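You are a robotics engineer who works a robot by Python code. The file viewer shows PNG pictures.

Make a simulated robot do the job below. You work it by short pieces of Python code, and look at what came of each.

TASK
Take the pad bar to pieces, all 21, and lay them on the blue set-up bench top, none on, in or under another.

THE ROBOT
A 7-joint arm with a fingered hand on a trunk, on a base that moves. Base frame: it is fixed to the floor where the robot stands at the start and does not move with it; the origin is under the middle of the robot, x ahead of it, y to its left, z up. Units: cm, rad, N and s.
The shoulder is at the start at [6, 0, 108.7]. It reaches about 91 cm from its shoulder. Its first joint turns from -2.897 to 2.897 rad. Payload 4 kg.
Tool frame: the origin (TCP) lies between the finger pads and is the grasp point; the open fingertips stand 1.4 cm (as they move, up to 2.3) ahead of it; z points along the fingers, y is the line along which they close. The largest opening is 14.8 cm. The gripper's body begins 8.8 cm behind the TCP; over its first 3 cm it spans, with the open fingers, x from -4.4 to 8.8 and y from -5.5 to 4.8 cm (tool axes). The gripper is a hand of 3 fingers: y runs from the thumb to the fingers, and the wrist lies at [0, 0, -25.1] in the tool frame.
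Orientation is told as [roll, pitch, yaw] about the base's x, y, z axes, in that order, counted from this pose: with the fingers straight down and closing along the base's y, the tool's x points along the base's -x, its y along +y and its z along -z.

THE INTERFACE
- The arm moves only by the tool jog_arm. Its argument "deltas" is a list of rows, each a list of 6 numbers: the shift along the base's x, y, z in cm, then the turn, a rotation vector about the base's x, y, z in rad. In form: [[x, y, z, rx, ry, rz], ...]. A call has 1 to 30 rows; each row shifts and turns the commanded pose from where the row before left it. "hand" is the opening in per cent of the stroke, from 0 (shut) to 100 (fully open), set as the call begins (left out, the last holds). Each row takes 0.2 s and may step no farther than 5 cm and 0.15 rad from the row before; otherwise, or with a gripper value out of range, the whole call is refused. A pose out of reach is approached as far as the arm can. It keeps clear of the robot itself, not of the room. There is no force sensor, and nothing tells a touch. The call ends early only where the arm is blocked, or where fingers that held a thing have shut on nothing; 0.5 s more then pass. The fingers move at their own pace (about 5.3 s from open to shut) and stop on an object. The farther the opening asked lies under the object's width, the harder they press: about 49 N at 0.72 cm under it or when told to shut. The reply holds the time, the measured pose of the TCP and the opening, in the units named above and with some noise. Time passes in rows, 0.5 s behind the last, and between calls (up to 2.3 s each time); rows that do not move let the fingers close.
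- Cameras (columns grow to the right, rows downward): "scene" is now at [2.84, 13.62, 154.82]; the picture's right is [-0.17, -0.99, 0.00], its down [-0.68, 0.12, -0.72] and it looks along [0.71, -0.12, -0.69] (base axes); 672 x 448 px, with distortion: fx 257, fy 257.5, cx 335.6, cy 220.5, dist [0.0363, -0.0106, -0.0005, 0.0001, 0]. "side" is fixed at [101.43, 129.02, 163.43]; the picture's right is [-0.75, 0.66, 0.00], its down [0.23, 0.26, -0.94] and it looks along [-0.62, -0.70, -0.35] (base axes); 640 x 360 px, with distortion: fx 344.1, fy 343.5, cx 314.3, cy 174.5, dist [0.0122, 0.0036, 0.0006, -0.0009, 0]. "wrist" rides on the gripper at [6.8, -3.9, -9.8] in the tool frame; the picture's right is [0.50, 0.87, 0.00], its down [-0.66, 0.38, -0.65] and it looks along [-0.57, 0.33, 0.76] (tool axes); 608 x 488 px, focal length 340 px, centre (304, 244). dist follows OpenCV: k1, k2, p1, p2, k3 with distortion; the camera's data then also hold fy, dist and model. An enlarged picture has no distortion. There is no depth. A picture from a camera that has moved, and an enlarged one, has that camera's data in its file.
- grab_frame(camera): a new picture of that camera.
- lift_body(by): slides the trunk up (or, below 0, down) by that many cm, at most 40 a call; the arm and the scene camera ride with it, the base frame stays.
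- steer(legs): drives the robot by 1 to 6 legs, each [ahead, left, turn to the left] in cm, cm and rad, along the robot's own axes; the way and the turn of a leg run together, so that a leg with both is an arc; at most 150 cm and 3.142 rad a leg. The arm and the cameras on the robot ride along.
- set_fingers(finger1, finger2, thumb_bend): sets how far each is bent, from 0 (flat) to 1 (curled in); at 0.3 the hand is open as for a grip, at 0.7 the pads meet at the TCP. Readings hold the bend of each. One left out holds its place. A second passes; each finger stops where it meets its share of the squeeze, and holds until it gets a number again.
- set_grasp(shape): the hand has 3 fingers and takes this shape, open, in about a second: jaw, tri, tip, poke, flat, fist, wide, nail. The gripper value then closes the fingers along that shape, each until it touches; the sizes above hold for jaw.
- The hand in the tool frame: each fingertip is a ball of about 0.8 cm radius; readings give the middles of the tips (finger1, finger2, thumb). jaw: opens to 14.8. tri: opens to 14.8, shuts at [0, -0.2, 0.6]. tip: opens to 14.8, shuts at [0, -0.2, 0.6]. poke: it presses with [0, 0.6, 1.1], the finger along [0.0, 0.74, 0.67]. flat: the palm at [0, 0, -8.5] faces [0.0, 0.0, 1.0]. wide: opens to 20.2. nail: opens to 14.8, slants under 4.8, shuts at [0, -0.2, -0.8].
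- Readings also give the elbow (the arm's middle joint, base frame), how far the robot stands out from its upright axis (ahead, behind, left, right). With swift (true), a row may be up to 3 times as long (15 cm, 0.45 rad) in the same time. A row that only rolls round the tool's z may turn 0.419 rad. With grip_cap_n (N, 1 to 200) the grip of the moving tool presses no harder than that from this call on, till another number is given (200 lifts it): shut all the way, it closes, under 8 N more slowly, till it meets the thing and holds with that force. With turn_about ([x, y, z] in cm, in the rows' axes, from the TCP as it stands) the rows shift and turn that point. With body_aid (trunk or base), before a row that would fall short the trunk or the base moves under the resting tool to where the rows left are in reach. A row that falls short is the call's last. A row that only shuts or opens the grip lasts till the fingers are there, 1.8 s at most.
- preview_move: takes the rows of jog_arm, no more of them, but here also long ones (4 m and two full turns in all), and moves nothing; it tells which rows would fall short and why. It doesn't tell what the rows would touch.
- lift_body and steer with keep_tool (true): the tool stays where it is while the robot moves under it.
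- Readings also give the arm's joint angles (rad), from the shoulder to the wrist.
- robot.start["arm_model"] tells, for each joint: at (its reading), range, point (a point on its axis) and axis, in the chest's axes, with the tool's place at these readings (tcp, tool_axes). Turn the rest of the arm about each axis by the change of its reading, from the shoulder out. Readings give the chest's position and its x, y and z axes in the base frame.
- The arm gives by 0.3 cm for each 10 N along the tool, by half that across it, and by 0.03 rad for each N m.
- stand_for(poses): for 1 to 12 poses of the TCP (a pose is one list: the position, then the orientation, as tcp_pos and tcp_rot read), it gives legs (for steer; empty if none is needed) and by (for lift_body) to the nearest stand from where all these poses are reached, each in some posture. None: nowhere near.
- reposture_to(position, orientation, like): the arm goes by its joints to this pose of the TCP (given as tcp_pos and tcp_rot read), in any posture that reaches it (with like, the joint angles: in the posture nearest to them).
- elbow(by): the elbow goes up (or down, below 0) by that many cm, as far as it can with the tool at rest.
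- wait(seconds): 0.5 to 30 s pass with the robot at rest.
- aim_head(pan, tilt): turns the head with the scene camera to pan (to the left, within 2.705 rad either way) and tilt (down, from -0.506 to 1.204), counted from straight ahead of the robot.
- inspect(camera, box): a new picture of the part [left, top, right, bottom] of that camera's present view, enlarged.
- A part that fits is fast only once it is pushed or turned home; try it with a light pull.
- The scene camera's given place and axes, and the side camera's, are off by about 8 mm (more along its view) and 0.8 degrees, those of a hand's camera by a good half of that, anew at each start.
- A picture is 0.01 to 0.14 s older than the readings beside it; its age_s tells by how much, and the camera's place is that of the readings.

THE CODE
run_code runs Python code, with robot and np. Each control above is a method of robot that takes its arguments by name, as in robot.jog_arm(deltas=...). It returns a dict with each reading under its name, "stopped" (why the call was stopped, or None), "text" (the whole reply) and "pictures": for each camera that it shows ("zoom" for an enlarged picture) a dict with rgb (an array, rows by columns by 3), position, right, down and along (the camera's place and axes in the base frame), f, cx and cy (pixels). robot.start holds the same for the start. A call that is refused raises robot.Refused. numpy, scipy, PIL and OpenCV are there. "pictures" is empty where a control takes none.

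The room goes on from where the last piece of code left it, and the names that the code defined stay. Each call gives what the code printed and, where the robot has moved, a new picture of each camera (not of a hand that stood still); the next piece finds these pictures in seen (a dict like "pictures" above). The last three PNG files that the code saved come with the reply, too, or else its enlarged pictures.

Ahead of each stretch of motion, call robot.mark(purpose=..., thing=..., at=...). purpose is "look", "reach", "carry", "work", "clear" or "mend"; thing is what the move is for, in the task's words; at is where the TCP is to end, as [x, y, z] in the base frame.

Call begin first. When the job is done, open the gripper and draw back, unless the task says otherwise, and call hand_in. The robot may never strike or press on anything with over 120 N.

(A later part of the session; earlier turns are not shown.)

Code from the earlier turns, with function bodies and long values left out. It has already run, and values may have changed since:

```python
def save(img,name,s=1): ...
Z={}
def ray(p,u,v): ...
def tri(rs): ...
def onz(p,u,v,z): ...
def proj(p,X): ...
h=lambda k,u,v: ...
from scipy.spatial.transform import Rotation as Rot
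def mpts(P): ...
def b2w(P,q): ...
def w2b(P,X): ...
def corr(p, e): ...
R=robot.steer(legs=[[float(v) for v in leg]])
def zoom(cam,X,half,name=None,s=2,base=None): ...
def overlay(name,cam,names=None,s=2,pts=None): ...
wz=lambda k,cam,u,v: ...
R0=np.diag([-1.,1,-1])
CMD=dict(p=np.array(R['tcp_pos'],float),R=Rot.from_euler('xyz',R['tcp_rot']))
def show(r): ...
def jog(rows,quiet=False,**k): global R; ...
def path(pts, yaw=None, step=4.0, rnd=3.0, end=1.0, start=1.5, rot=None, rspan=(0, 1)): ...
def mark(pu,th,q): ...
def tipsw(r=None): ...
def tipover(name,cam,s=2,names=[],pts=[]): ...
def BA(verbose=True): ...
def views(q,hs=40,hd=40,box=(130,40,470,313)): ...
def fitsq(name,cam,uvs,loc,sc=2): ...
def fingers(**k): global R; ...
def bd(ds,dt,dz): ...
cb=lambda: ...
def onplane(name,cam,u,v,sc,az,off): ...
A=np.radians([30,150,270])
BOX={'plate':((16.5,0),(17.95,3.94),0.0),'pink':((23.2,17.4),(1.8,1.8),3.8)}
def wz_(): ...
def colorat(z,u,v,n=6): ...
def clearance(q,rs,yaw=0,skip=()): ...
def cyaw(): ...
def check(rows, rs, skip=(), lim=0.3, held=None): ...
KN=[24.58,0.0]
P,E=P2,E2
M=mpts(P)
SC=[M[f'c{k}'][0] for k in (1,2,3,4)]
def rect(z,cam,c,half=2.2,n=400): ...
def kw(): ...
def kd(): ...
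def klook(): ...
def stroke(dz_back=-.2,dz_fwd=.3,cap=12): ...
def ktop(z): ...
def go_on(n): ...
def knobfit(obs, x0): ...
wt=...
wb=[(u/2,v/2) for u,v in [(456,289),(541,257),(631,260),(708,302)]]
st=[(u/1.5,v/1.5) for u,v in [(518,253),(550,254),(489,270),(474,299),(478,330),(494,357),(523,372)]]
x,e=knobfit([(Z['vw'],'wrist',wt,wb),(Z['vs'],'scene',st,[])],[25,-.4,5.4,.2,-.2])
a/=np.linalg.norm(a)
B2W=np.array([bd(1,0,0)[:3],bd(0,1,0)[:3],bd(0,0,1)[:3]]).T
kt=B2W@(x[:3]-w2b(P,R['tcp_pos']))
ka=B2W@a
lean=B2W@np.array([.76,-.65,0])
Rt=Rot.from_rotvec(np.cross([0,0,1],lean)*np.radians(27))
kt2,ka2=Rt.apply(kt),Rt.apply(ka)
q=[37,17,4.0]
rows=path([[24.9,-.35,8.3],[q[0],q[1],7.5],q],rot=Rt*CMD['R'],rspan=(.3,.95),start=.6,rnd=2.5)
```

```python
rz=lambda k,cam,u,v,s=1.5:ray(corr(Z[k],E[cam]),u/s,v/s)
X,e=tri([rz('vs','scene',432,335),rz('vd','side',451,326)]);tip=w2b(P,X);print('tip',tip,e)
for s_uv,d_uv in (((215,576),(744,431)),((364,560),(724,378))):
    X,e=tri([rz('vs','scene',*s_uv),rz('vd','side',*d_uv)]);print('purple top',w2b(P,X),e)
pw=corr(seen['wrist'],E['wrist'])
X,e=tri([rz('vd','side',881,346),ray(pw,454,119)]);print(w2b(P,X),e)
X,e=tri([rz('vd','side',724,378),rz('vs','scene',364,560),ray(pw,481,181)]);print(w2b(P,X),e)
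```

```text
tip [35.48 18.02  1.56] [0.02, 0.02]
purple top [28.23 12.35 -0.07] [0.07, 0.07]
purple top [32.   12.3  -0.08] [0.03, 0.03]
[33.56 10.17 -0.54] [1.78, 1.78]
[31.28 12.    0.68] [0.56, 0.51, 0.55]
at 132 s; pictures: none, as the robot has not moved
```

```python
ZT=-1.65
jog(path([[37,17,.95]],end=.4,start=1))
mark('clear','thumb screw',[38,16,6])
jog([[0]*6],hand=30)
zoom('scene',b2w(P,[37,17,0]),30,'a',s=1.5)
BOX['screw']=((37,17),(2.5,2.5),1.2)
g=[24.6+1.62,-.12,2.0]
jog(path([[38.2,16,4.6]],end=2.5))
mark('reach','orange clamp',g)
rows=path([[37.5,14,7.5],[g[0]+.6,g[1],7.0],g],yaw=0,rspan=(0,.7),start=2.5,end=.6)
jog(check(rows,[3.9,4.2],skip=('screw',),lim=.3),hand=45,grip_cap_n=20)
zoom('scene',b2w(P,[32,8,0]),45,'vs',s=1.5);Z['vw']=wz_();save(Z['vw']['rgb'],'vw.png',1.5)
```

```text
t 132.8 stop None | bar [37.04 17.1   0.89] cmd [37.   17.    0.95] rot [0.249, -0.404, 0.153] w 2.33 bend [0.63, 0.66, 0.64] tips [[1.81, 1.03, 0.54], [-1.32, 0.79, 0.56], [0.03, -1.79, 0.53]]
t 134.2 stop None | bar [37.02 17.21  0.89] cmd [37.   17.    0.95] rot [0.249, -0.4, 0.154] w 4.43 bend [0.58, 0.58, 0.58] tips [[2.64, 1.46, 0.65], [-2.6, 1.52, 0.53], [-0.01, -2.97, 0.62]]
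t 135.1 stop None | bar [38.33 16.08  4.51] cmd [38.2 16.   4.6] rot [0.247, -0.403, 0.153] w 4.46 bend [0.58, 0.58, 0.58] tips [[2.64, 1.46, 0.65], [-2.6, 1.52, 0.53], [-0.01, -2.97, 0.62]]
  clear {'blocks': 0.25, 'rail': 1.17, 'plate': 0.48}
Traceback (most recent call last):
  File "code49", line 12, in <module>
    jog(check(rows,[3.9,4.2],skip=('screw',),lim=.3),hand=45,grip_cap_n=20)
        ~~~~~^^^^^^^^^^^^^^^^^^^^^^^^^^^^^^^^^^^^^^^
  File "code25", line 35, in check
    assert all(v>=lim for v in out.values()),'too close'
           ~~~^^^^^^^^^^^^^^^^^^^^^^^^^^^^^^
AssertionError: too close
at 135 s; pictures: scene, wrist, side, a.png
```

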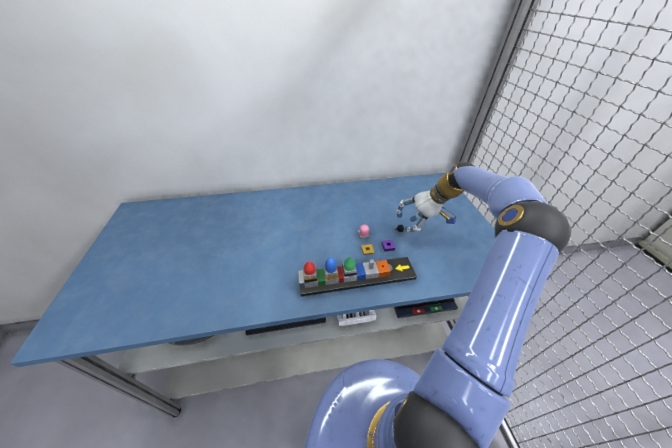

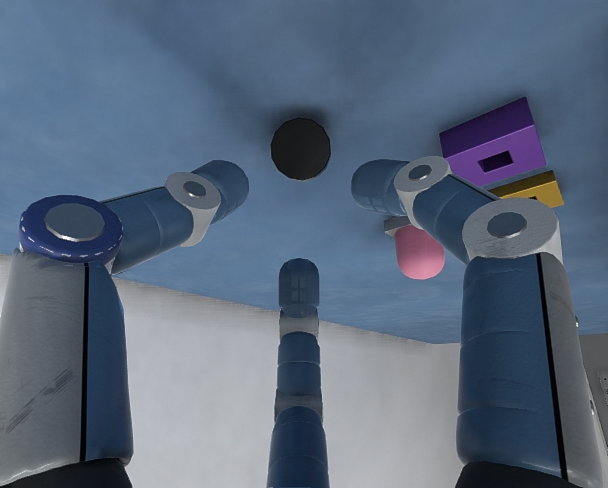

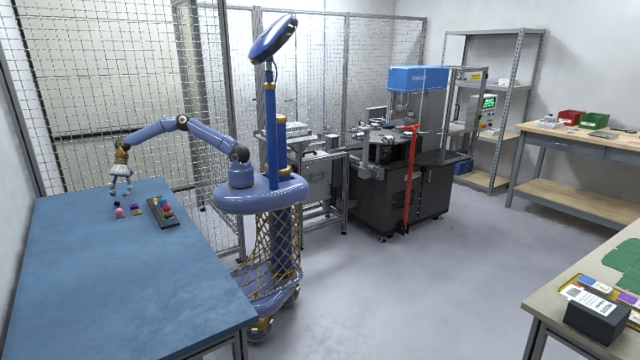

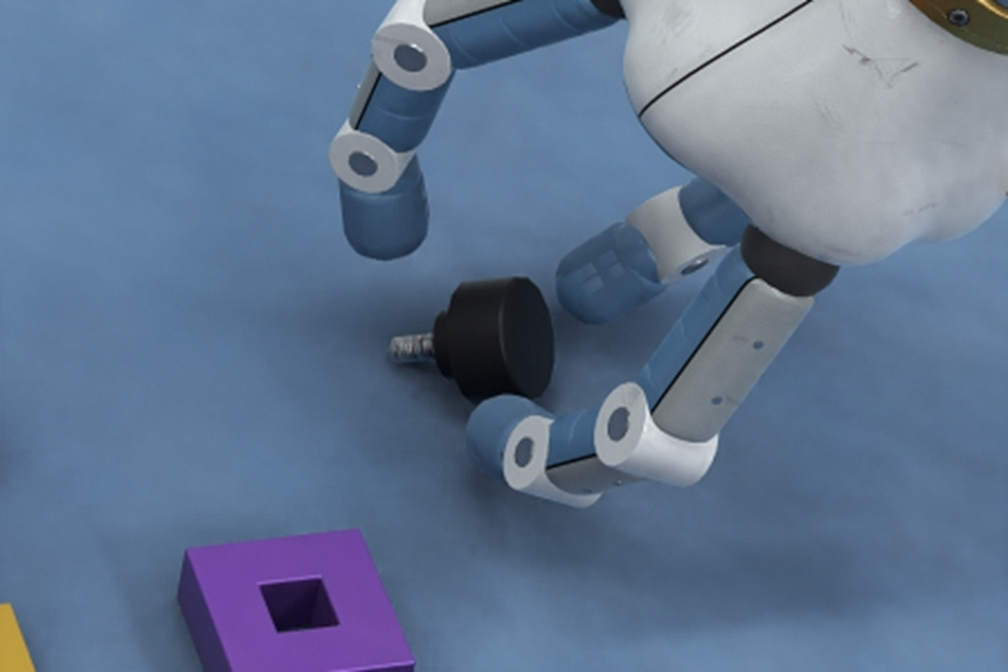

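```python
g=[24.6+1.62,-.12,2.0]
rows=path([[36.5,13,7.0],[g[0],g[1],7.0],g],yaw=0,rspan=(0,.7),start=2,end=.6)
jog(check(rows,4.28,skip=('screw',),lim=.3),hand=47,grip_cap_n=20)
fingers(finger1=.6,finger2=.6)
mark('work','orange clamp',[g[0]+5.6,g[1],g[2]])
jog([bd(d,0,0) for d in (.3,.5,.7)])
views([26,0,2],hd=25,hs=35)
```

```text
clear {'blocks': 0.59, 'plate': 0.48}
t 137.1 stop None | bar [26.25 -0.11  1.99] cmd [26.22 -0.12  2.  ] rot [0.002, 0.001, -0.129] w 6.89 bend [0.51, 0.51, 0.51] tips [[3.64, 2.17, 0.63], [-3.68, 2.05, 0.62], [-0.06, -4.21, 0.59]]
t 138.3 stop None | bar [26.24 -0.1   2.03] cmd [26.22 -0.12  2.  ] rot [0.002, 0.001, -0.129] w 4.77 bend [0.58, 0.57, 0.51] tips [[2.68, 1.41, 0.61], [-2.69, 1.38, 0.69], [-0.06, -4.21, 0.59]]
t 139.3 stop None | bar [27.74 -0.11  2.01] cmd [27.72 -0.12  2.  ] rot [0.004, 0.001, -0.129] w 4.96 bend [0.57, 0.57, 0.51] tips [[2.7, 1.62, 0.66], [-2.64, 1.6, 0.68], [-0.06, -4.21, 0.59]]
at 139 s; pictures: scene, wrist, side, vs.png, vd.png, vw.png
```

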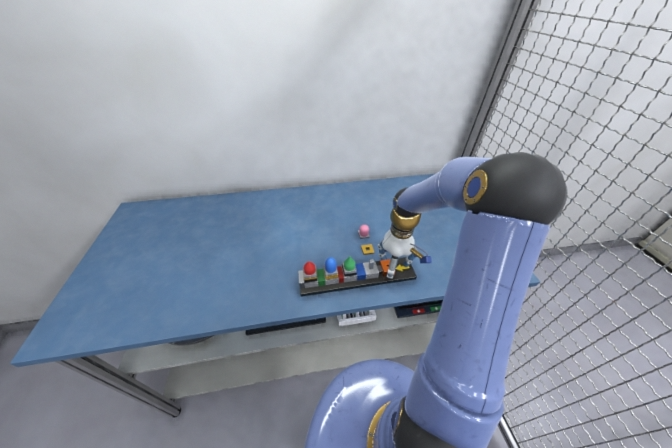

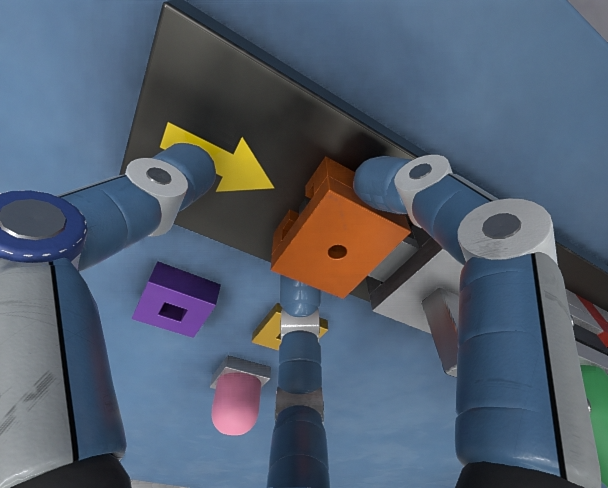

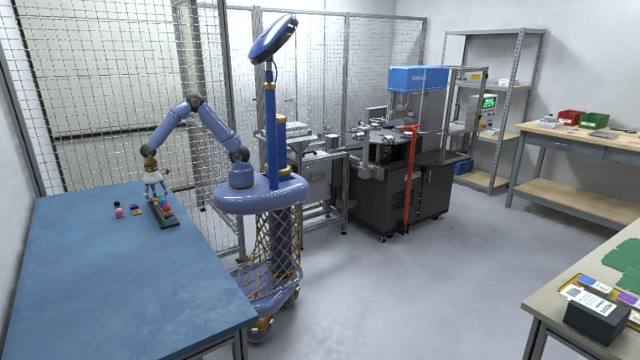

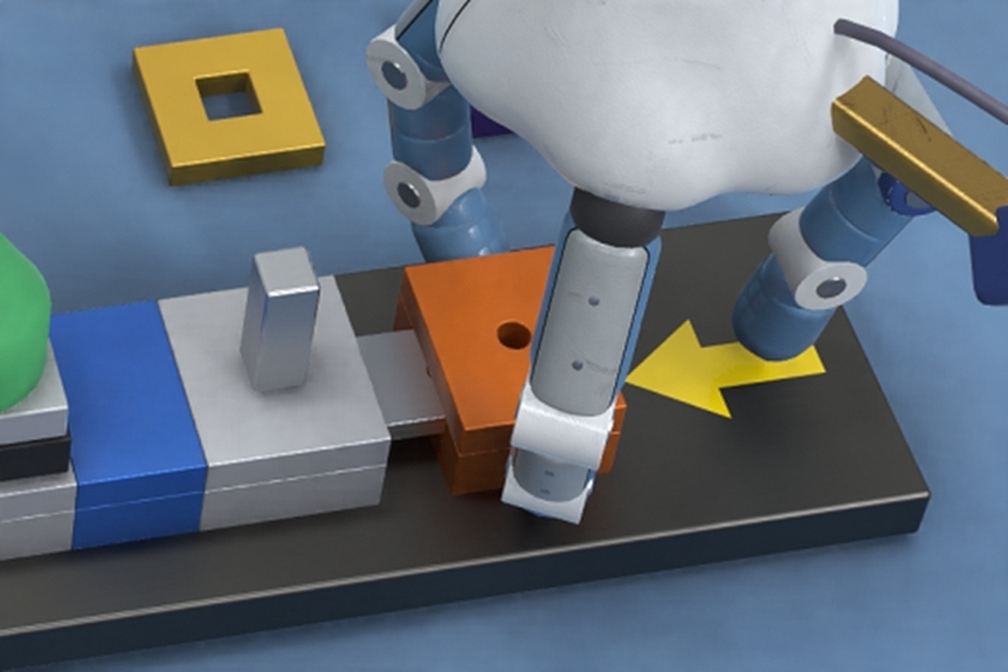

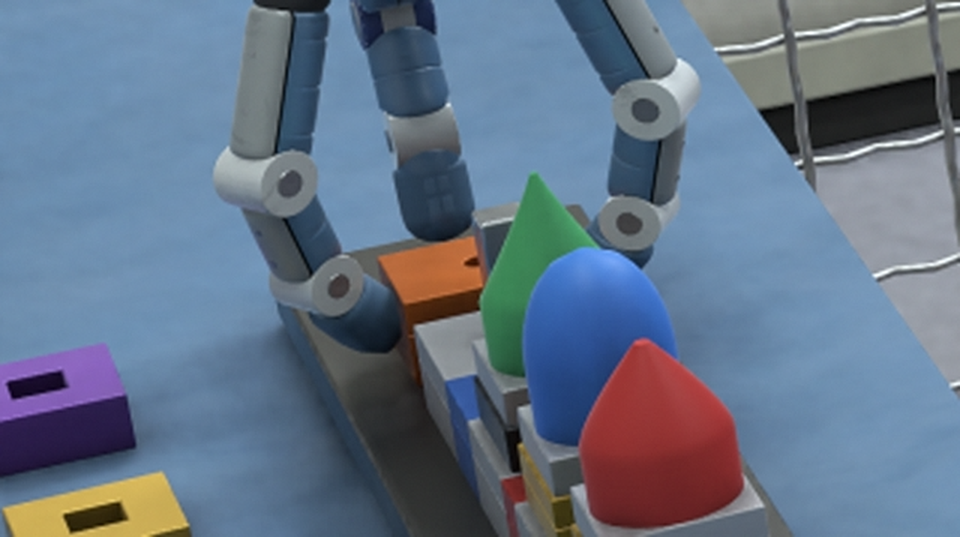

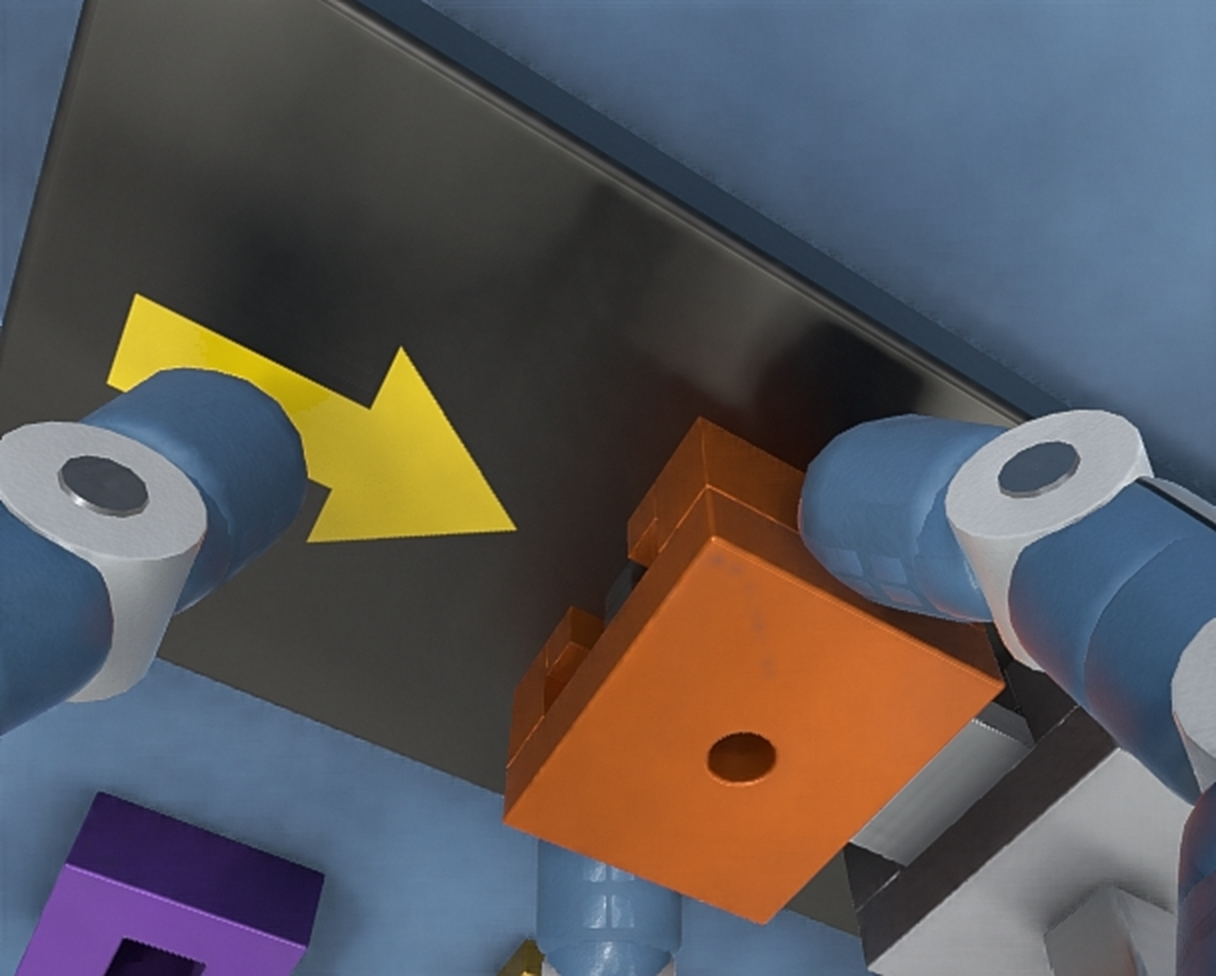

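```python
def reach_ok(rows):
    t=robot.preview_move(deltas=np.array(rows).tolist())['text'].split('\n')[0]
    assert t.startswith('every row'),t
    return rows
BOX['blocks']=((11.4,0),(11.4,2.17),2.4);BOX['screw']=((36.8,17),(2.0,2.0),1.2)
for q in [(45,14.5,.4),(52.3,6,.4),(57,-2.6,.4)]: print(robot.preview_move(deltas=[list(b2w(P,q)-CMD['p'])+[0,0,0]])['text'].split('\n')[0],clearance(q,4.28))
jog([bd(d,0,0) for d in (.7,1.0,1.2,1.3)]+[bd(.8,0,.5),bd(.8,0,1.2)])
z=wz_();col=colorat(z,330,370);print(col);assert col[0]>col[2]+60
q=[45,14.4,.36]
mark('carry','orange clamp',q)
rows=path([[37,2,5.2],[q[0],q[1],4.5],q],start=2,end=.4)
jog(reach_ok(check(rows,[(3.1,3.1,4.28)],held=(-1.6,1.8,2.2,2.0))))
Z['pre']=wz_()
mark('clear','orange clamp',[q[0],q[1],5])
fingers(finger1=.515,finger2=.515)
Z['post']=wz_();BOX['clamp']=((43.4,14.5),(1.8,2.2),.8)
save(np.hstack([Z['pre']['rgb'],Z['post']['rgb']]),'cmp.png')
```

```text
every row is in reach {}
every row is in reach {}
every row is in reach {}
t 140.9 stop None | bar [33.58 -0.05  3.63] cmd [33.52 -0.12  3.7 ] rot [0.002, 0.001, -0.129] w 4.96 bend [0.57, 0.57, 0.51] tips [[2.7, 1.62, 0.66], [-2.64, 1.6, 0.68], [-0.06, -4.21, 0.59]]
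[187.  96.  39.]
  clear {'held/screw': 1.43}
t 143.0 stop None | bar [45.04 14.51  0.3 ] cmd [45.   14.4   0.36] rot [0.002, 0.003, -0.129] w 4.96 bend [0.57, 0.57, 0.51] tips [[2.7, 1.62, 0.66], [-2.64, 1.6, 0.68], [-0.11, -4.31, 0.62]]
t 143.9 stop None | bar [44.99 14.53  0.23] cmd [45.   14.4   0.36] rot [0.002, 0.001, -0.129] w 5.9 bend [0.51, 0.51, 0.51] tips [[3.72, 2.2, 0.64], [-3.68, 2.14, 0.6], [-0.11, -4.31, 0.62]]
at 144 s; pictures: scene, wrist, side, cmp.png
```

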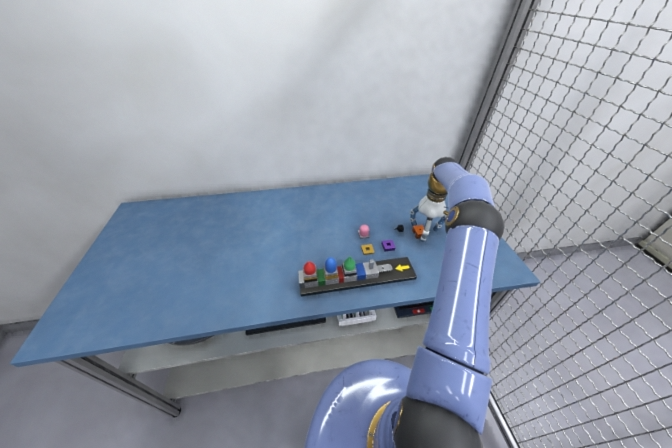

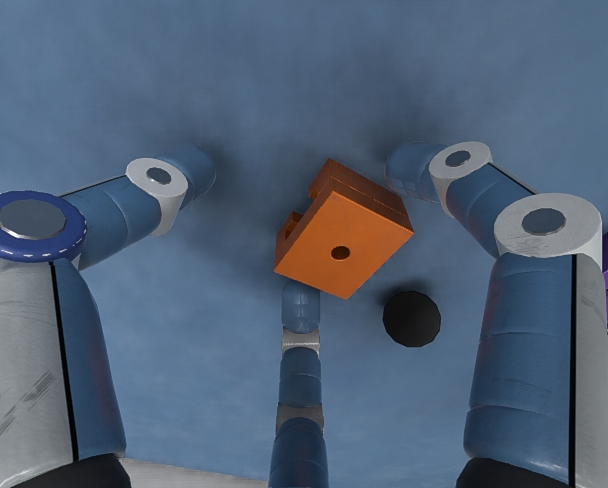

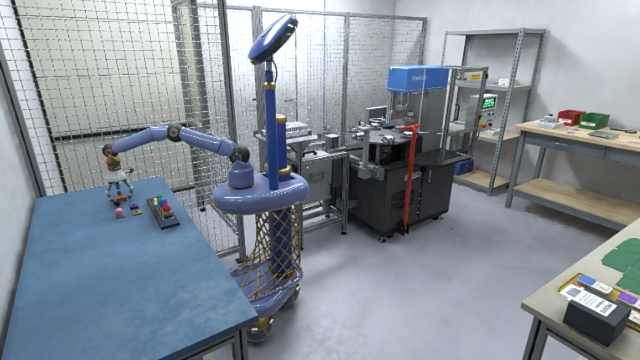

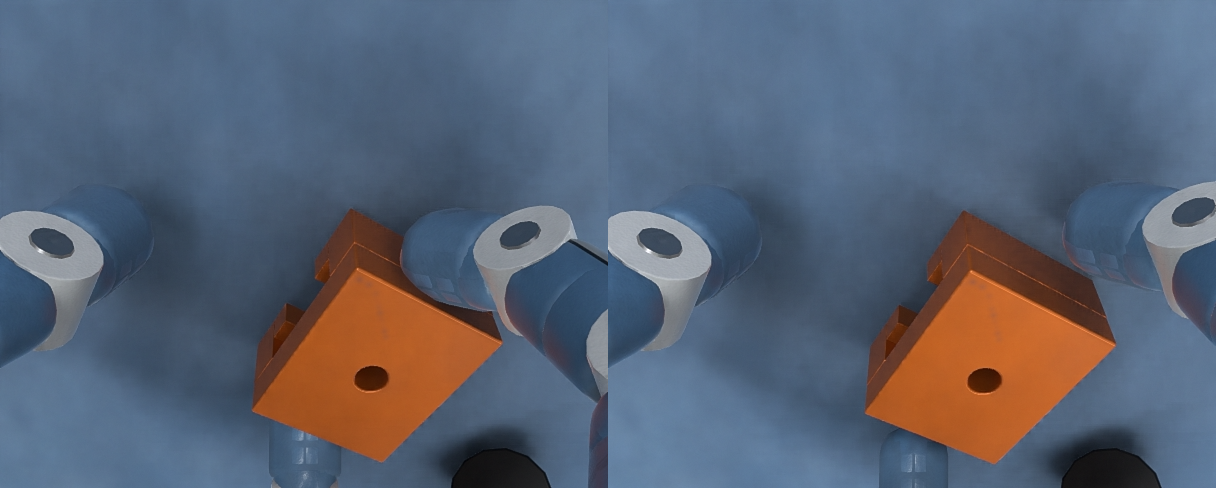

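```python
def trimz(zt,tol=.12):
    d=zt-w2b(P,R['tcp_pos'])[2]
    if abs(d)>tol: jog([bd(0,0,d*.7)])
g=[SC[2],-.1,6.35];c0=cb()
mark('reach','green pad',g)
rows=path([[c0[0],c0[1],4.5],[26,6,11.8],[g[0],g[1],12.2],g],end=.7,step=4.6,start=1,rnd=2.5)
jog(reach_ok(check(rows,[4.28],lim=.3)),hand=47,grip_cap_n=15)
jog([[0]*6],hand=0)
zg=w2b(P,R['tcp_pos'])[2]
mark('work','green pad',cb()+[0,0,3.2])
jog([bd(0,0,d) for d in (.3,.5,.7,.8,.9)])
views([SC[2],0,7],hd=25,hs=35)
```

```text
clear {'clamp': 0.49, 'pad3': 1.11, 'post4': 0.87, 'st3': 1.19}
t 146.7 stop None | bar [13.8   0.02  6.1 ] cmd [13.91 -0.1   6.35] rot [0.002, 0.003, -0.129] w 6.99 bend [0.51, 0.51, 0.51] tips [[3.68, 2.19, 0.56], [-3.68, 2.14, 0.6], [-0.11, -4.31, 0.62]]
t 149.0 stop None | bar [14.    0.12  6.18] cmd [13.91 -0.1   6.35] rot [0.0, 0.001, -0.129] w 2.9 bend [0.63, 0.62, 0.63] tips [[1.9, 1.16, 0.5], [-2.07, 1.2, 0.53], [0.04, -2.08, 0.7]]
t 150.5 stop None | bar [13.99 -0.05  9.49] cmd [13.91 -0.1   9.55] rot [0.002, 0.001, -0.129] w 2.91 bend [0.63, 0.62, 0.63] tips [[1.9, 1.1, 0.53], [-1.94, 1.09, 0.49], [-0.02, -2.03, 0.56]]
at 150 s; pictures: scene, wrist, side, vs.png, vd.png, vw.png
```

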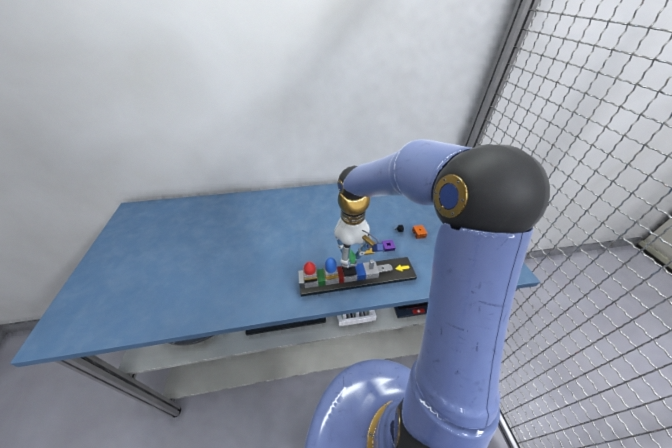

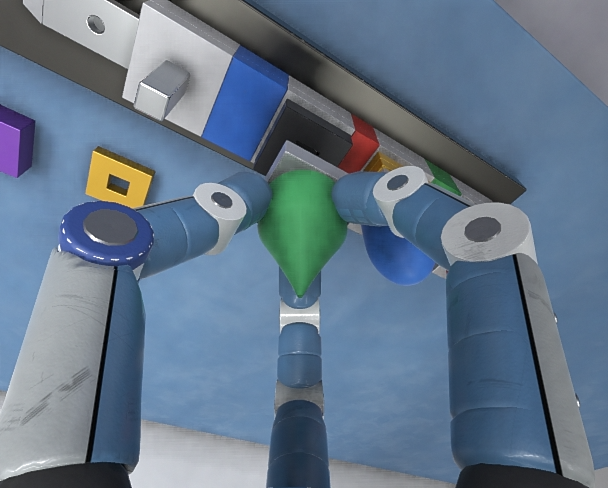

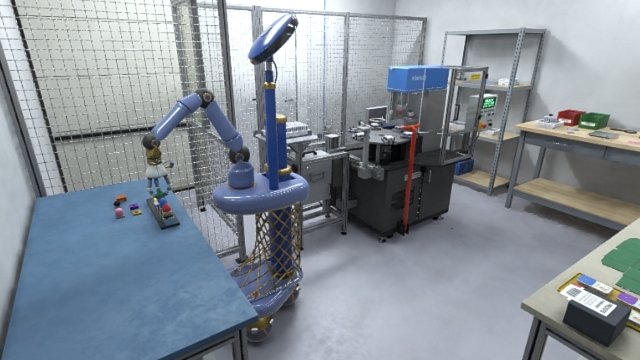

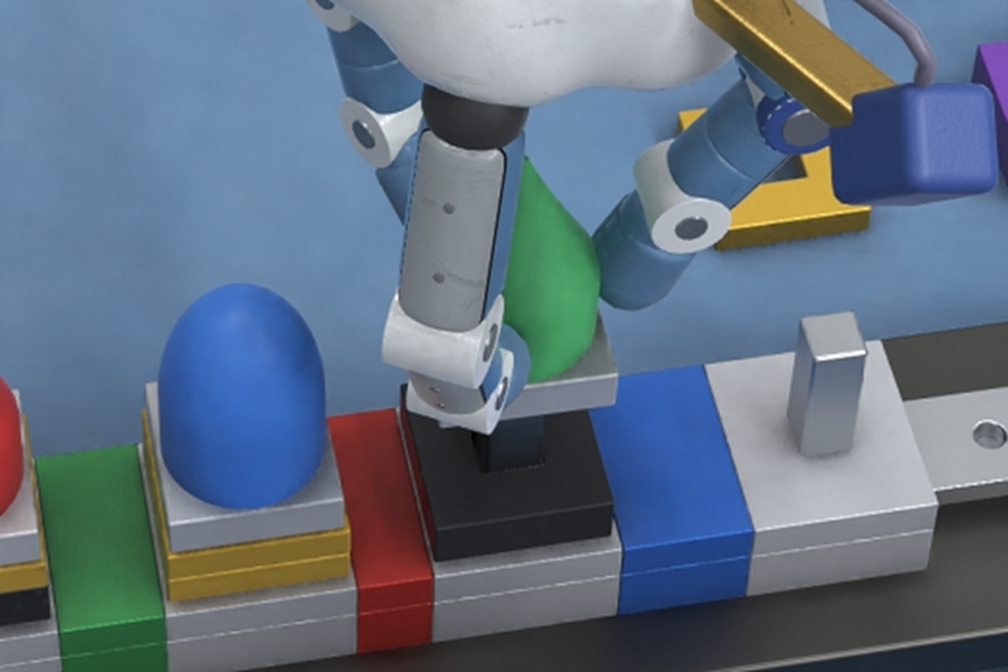

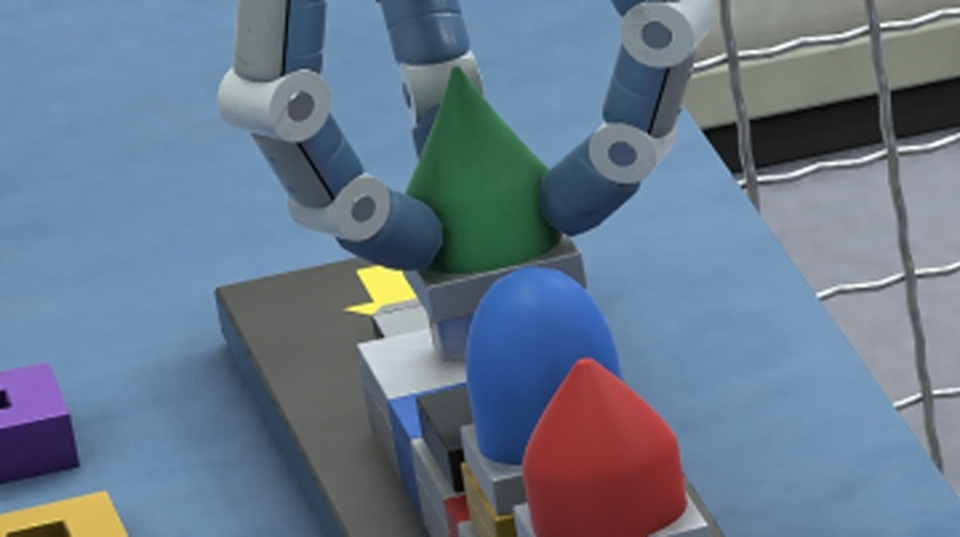

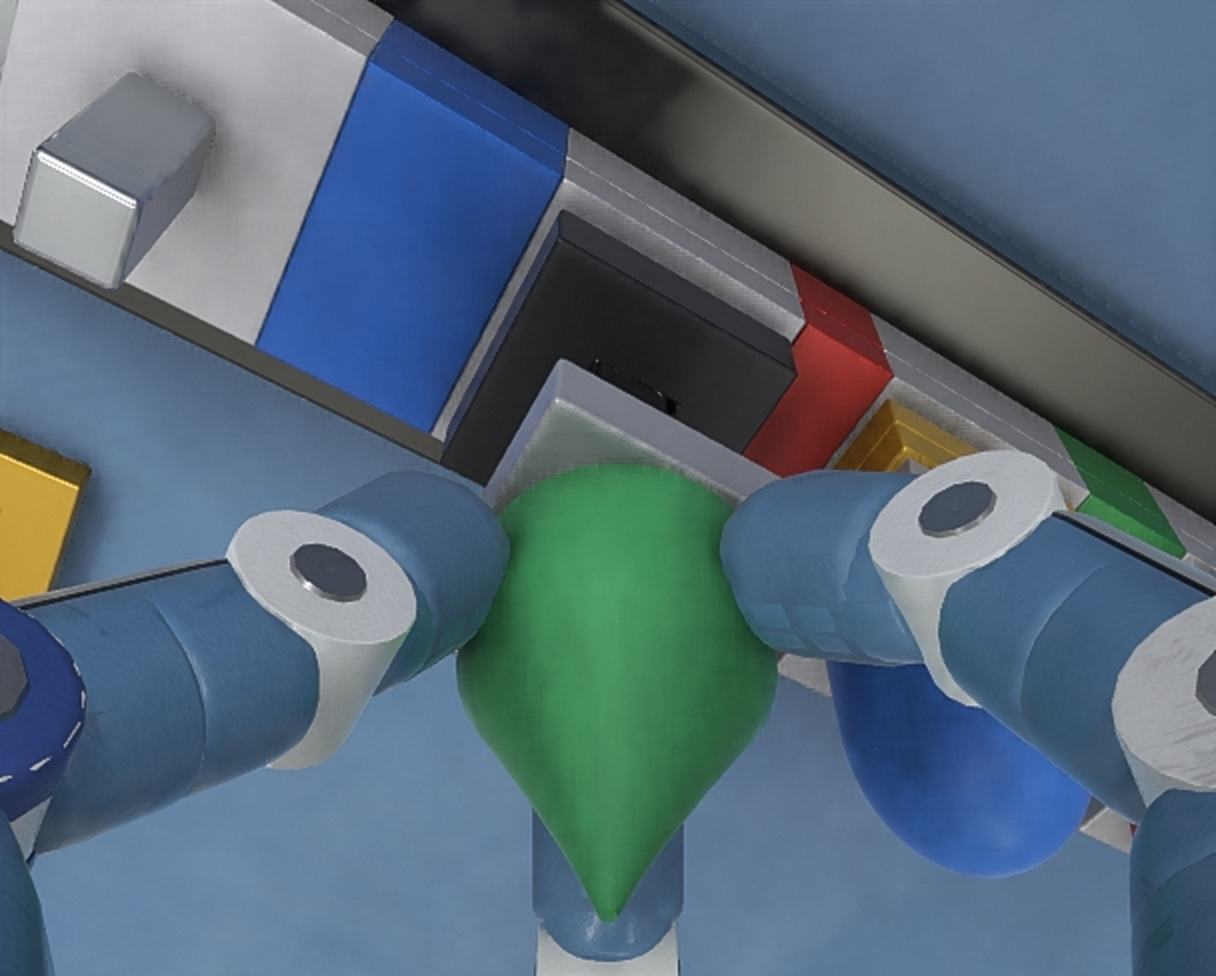

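```python
def handpts(rs):
    rs=np.broadcast_to(rs,3);pts=[]
    for a,r in zip(A,rs):
        ch=np.array([(r,.6),(4.3+(r-2.7)*.6,max(-1.8,-1.0-(r-2.7)*.27)),(5.6+(r-2.7)*.28,-4.6),(3.6,-9.3)])
        for i in range(3):
            for t in np.linspace(0,1,6):
                rr,z=ch[i]*(1-t)+ch[i+1]*t;pts.append([rr*np.cos(a),rr*np.sin(a),z])
    for rr in (0,2,4.2):
        for a in np.linspace(0,6.28,14): pts.append([rr*np.cos(a),rr*np.sin(a),-9.4])
    for d in ((1,1),(1,-1),(-1,1),(-1,-1)): pts.append([7.5+d[0],-4.3+d[1],-9.6])
    return np.array(pts)
def check(rows,rs,skip=(),lim=.3,held=None,p=None,Rc=None):
    p=CMD['p'].copy() if p is None else p;Rc=Rc or CMD['R'];out={}
    H=np.vstack([handpts(rr) for rr in (rs if isinstance(rs,list) else [rs])])
    for r in np.array(rows,float):
        for j in range(4):
            p=p+r[:3]/4;Rc=Rot.from_rotvec(r[3:]/4)*Rc;q=w2b(P,p)
            pts=w2b(P,p+H@(Rc.as_matrix()@R0).T)
            for k,(c,hf,top) in BOX.items():
                if k in skip: continue
                d=np.c_[np.maximum(abs(pts[:,:2]-c)-hf,0),np.maximum(pts[:,2]-top,0)]
                v=np.linalg.norm(d,axis=1).min()-.92
                if v<1.5: out[k]=round(float(min(out.get(k,9),v)),2)
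                if held:
                    v=max(abs(q[0]+held[0]-c[0])-hf[0]-held[1],abs(q[1]-c[1])-hf[1]-held[2],q[2]-held[3]-top)
                    if v<1.5: out['held/'+k]=round(float(min(out.get('held/'+k,9),v)),2)
    print('  clear',out)
    assert all(v>=lim for v in out.values()),'too close'
    return rows
FLAT=Rot.from_euler('z',P['yaw']);TILT=Rot.from_rotvec(B2W[:,1]*-np.radians(15))*FLAT
del BOX['pad3'];BOX['st3']=((SC[2],0),(1.86,1.86),3.6);BOX['post3']=((SC[2],0),(.58,.58),5.8)
q=[13.9,19,.98]
mark('carry','green pad',q)
jog(reach_ok(check(path([[q[0],5,9.8],[q[0],q[1],7],q],rnd=4,end=.4),[2.2],held=(0,1.8,1.8,2.6))))
Z['pre']=wz_()
mark('clear','green pad',[q[0],q[1],7])
check([[0]*6],3.4);jog([[0]*6],hand=35);Z['post']=wz_()
BOX['green']=((q[0],q[1]+.1),(1.6,1.6),4.2)
g=[SC[3]+1.38,-.1,2.68]
mark('reach','carrier',g)
rows=path([[q[0],q[1],8.8],[g[0],3,9.6],[g[0],g[1],9.2],g],rot=TILT,rspan=(.25,.7),end=.6,start=1,rnd=2.2)
jog(reach_ok(check(rows,[4.28])),hand=47,grip_cap_n=20)
views([SC[3],0,3],hd=30,hs=35);save(np.hstack([Z['pre']['rgb'],Z['post']['rgb']]),'vd.png')
```

```text
clear {'held/post3': 1.18, 'pad2': 1.45}
t 152.4 stop None | bar [13.9  19.14  0.87] cmd [13.9  19.    0.98] rot [0.002, 0.003, -0.129] w 2.91 bend [0.63, 0.62, 0.63] tips [[1.9, 1.1, 0.53], [-1.94, 1.09, 0.49], [-0.02, -2.03, 0.56]]
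  clear {'pink': 1.25}
t 153.7 stop None | bar [13.89 19.15  0.91] cmd [13.9  19.    0.98] rot [0.002, 0.001, -0.129] w 5.13 bend [0.56, 0.56, 0.56] tips [[2.86, 1.68, 0.6], [-2.97, 1.71, 0.57], [-0.01, -3.4, 0.63]]
  clear {'pink': 1.03, 'green': 1.16, 'blocks': 0.52, 'plate': 0.63, 'rail': 0.74}
t 156.3 stop None | bar [22.21  0.01  2.56] cmd [22.15 -0.1   2.68] rot [-0.263, 0.006, -0.134] w 6.95 bend [0.51, 0.51, 0.51] tips [[3.71, 2.0, 0.61], [-3.67, 2.14, 0.63], [-0.01, -4.34, 0.56]]
at 156 s; pictures: scene, wrist, side, vs.png, vw.png, vd.png
```

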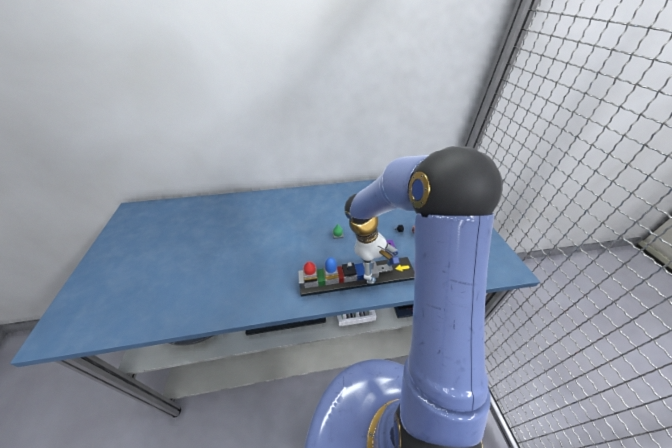

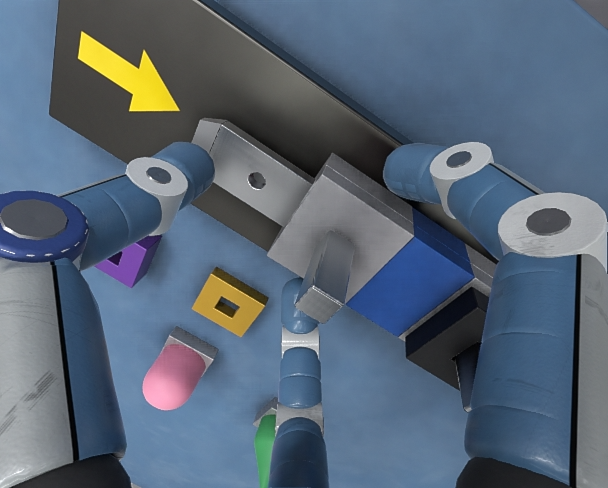

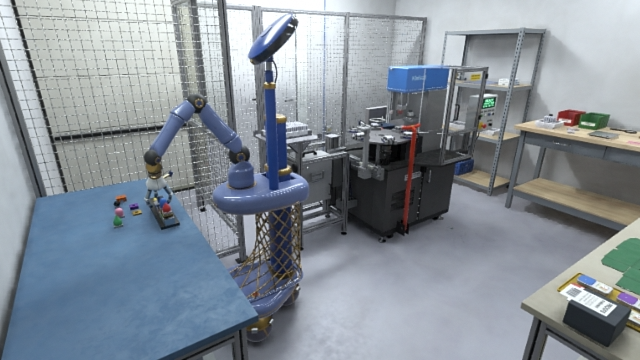

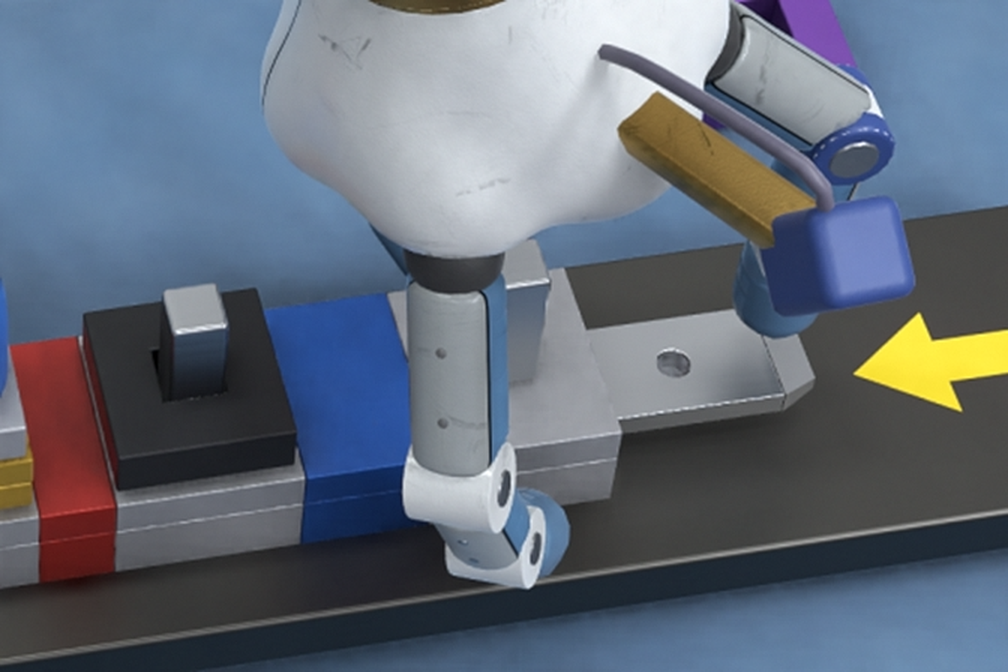

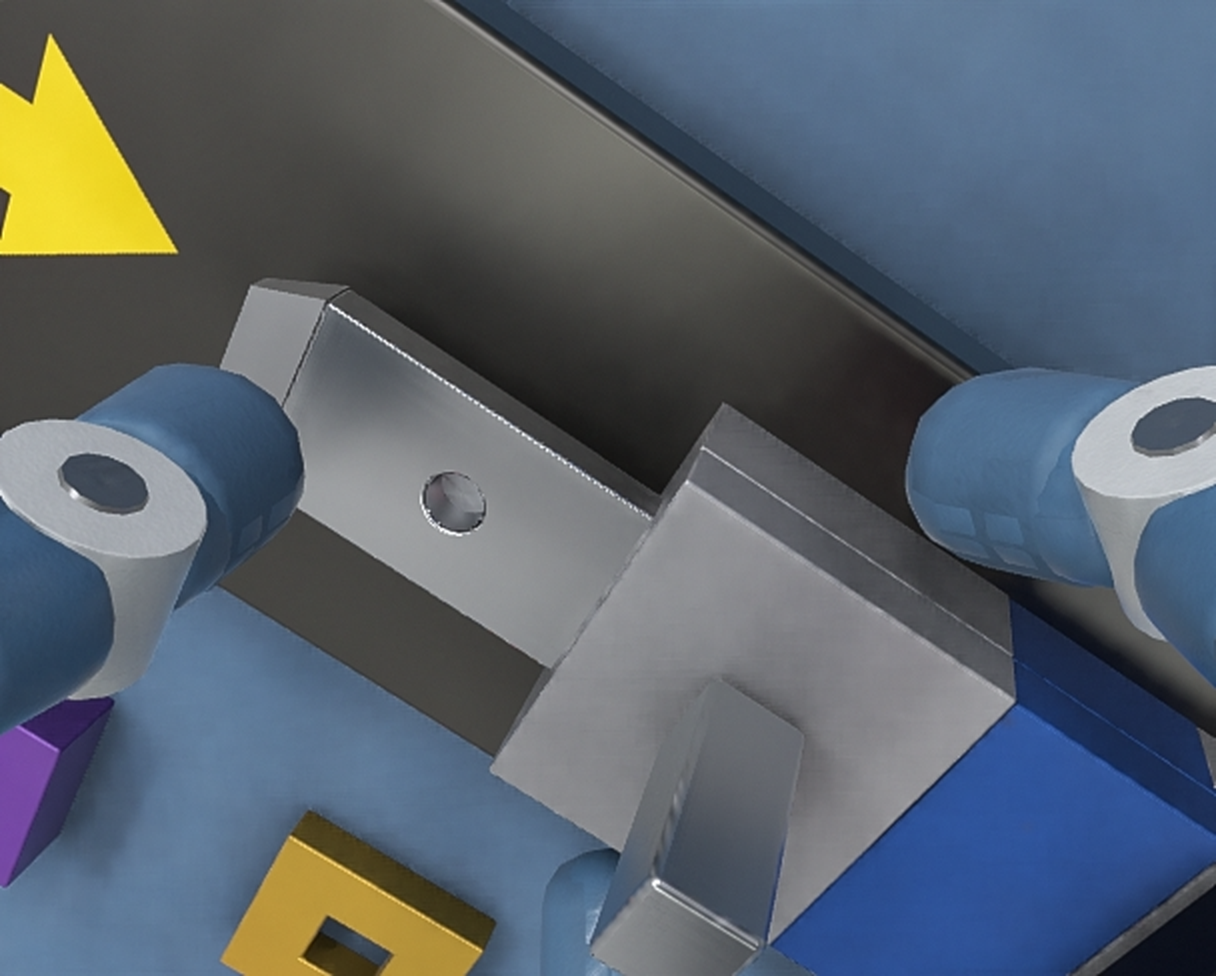

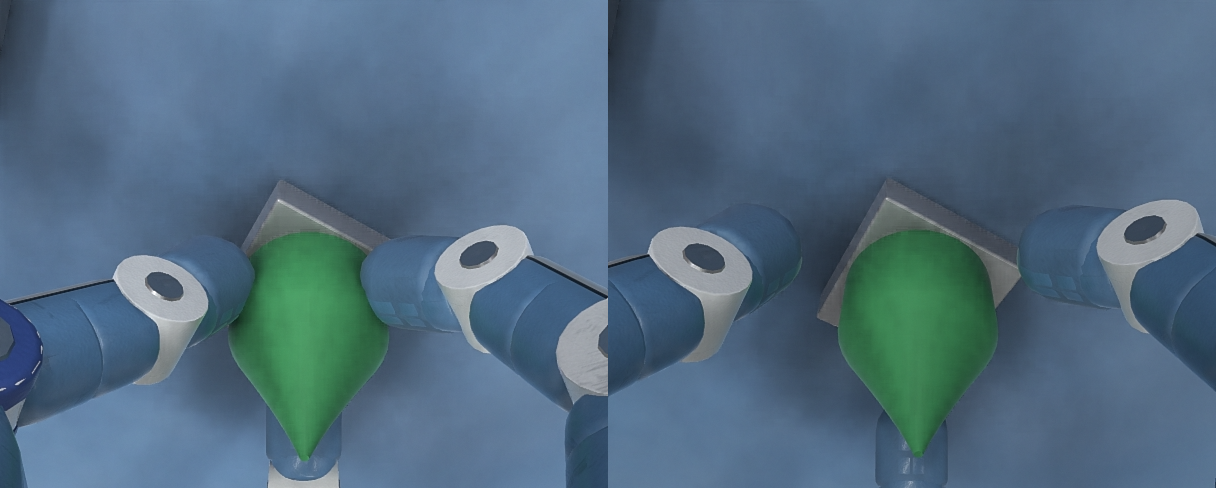

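```python
def slide(name,back,dz=0.0):
    # back: the block's rear face along the bar; it has to pass the rail's tip
    c0=cb();d=28.2-back
    mark('work',name,c0+[d+1.5,0,1.6])
    rows=path([c0+[d,0,dz]],step=1.8,start=.4,end=1.2)
    jog(np.vstack([rows,bd(.8,0,.5),bd(.7,0,1.1)]))
fingers(finger1=.6,finger2=.6);zg=w2b(P,R['tcp_pos'])[2]
slide('carrier',M['e6FB'][0])
views([29,0,3],hd=30,hs=45,box=(150,100,490,373))
```

```text
t 157.6 stop None | bar [22.2   0.02  2.56] cmd [22.15 -0.1   2.68] rot [-0.26, 0.004, -0.131] w 4.86 bend [0.57, 0.58, 0.51] tips [[2.75, 1.44, 0.7], [-2.59, 1.42, 0.71], [-0.01, -4.34, 0.56]]
t 159.7 stop None | bar [33.06  0.01  4.25] cmd [33.09 -0.1   4.28] rot [-0.261, 0.004, -0.135] w 5.05 bend [0.57, 0.57, 0.51] tips [[2.72, 1.68, 0.69], [-2.66, 1.59, 0.67], [-0.01, -4.34, 0.56]]
at 160 s; pictures: scene, wrist, side, vs.png, vd.png, vw.png
```

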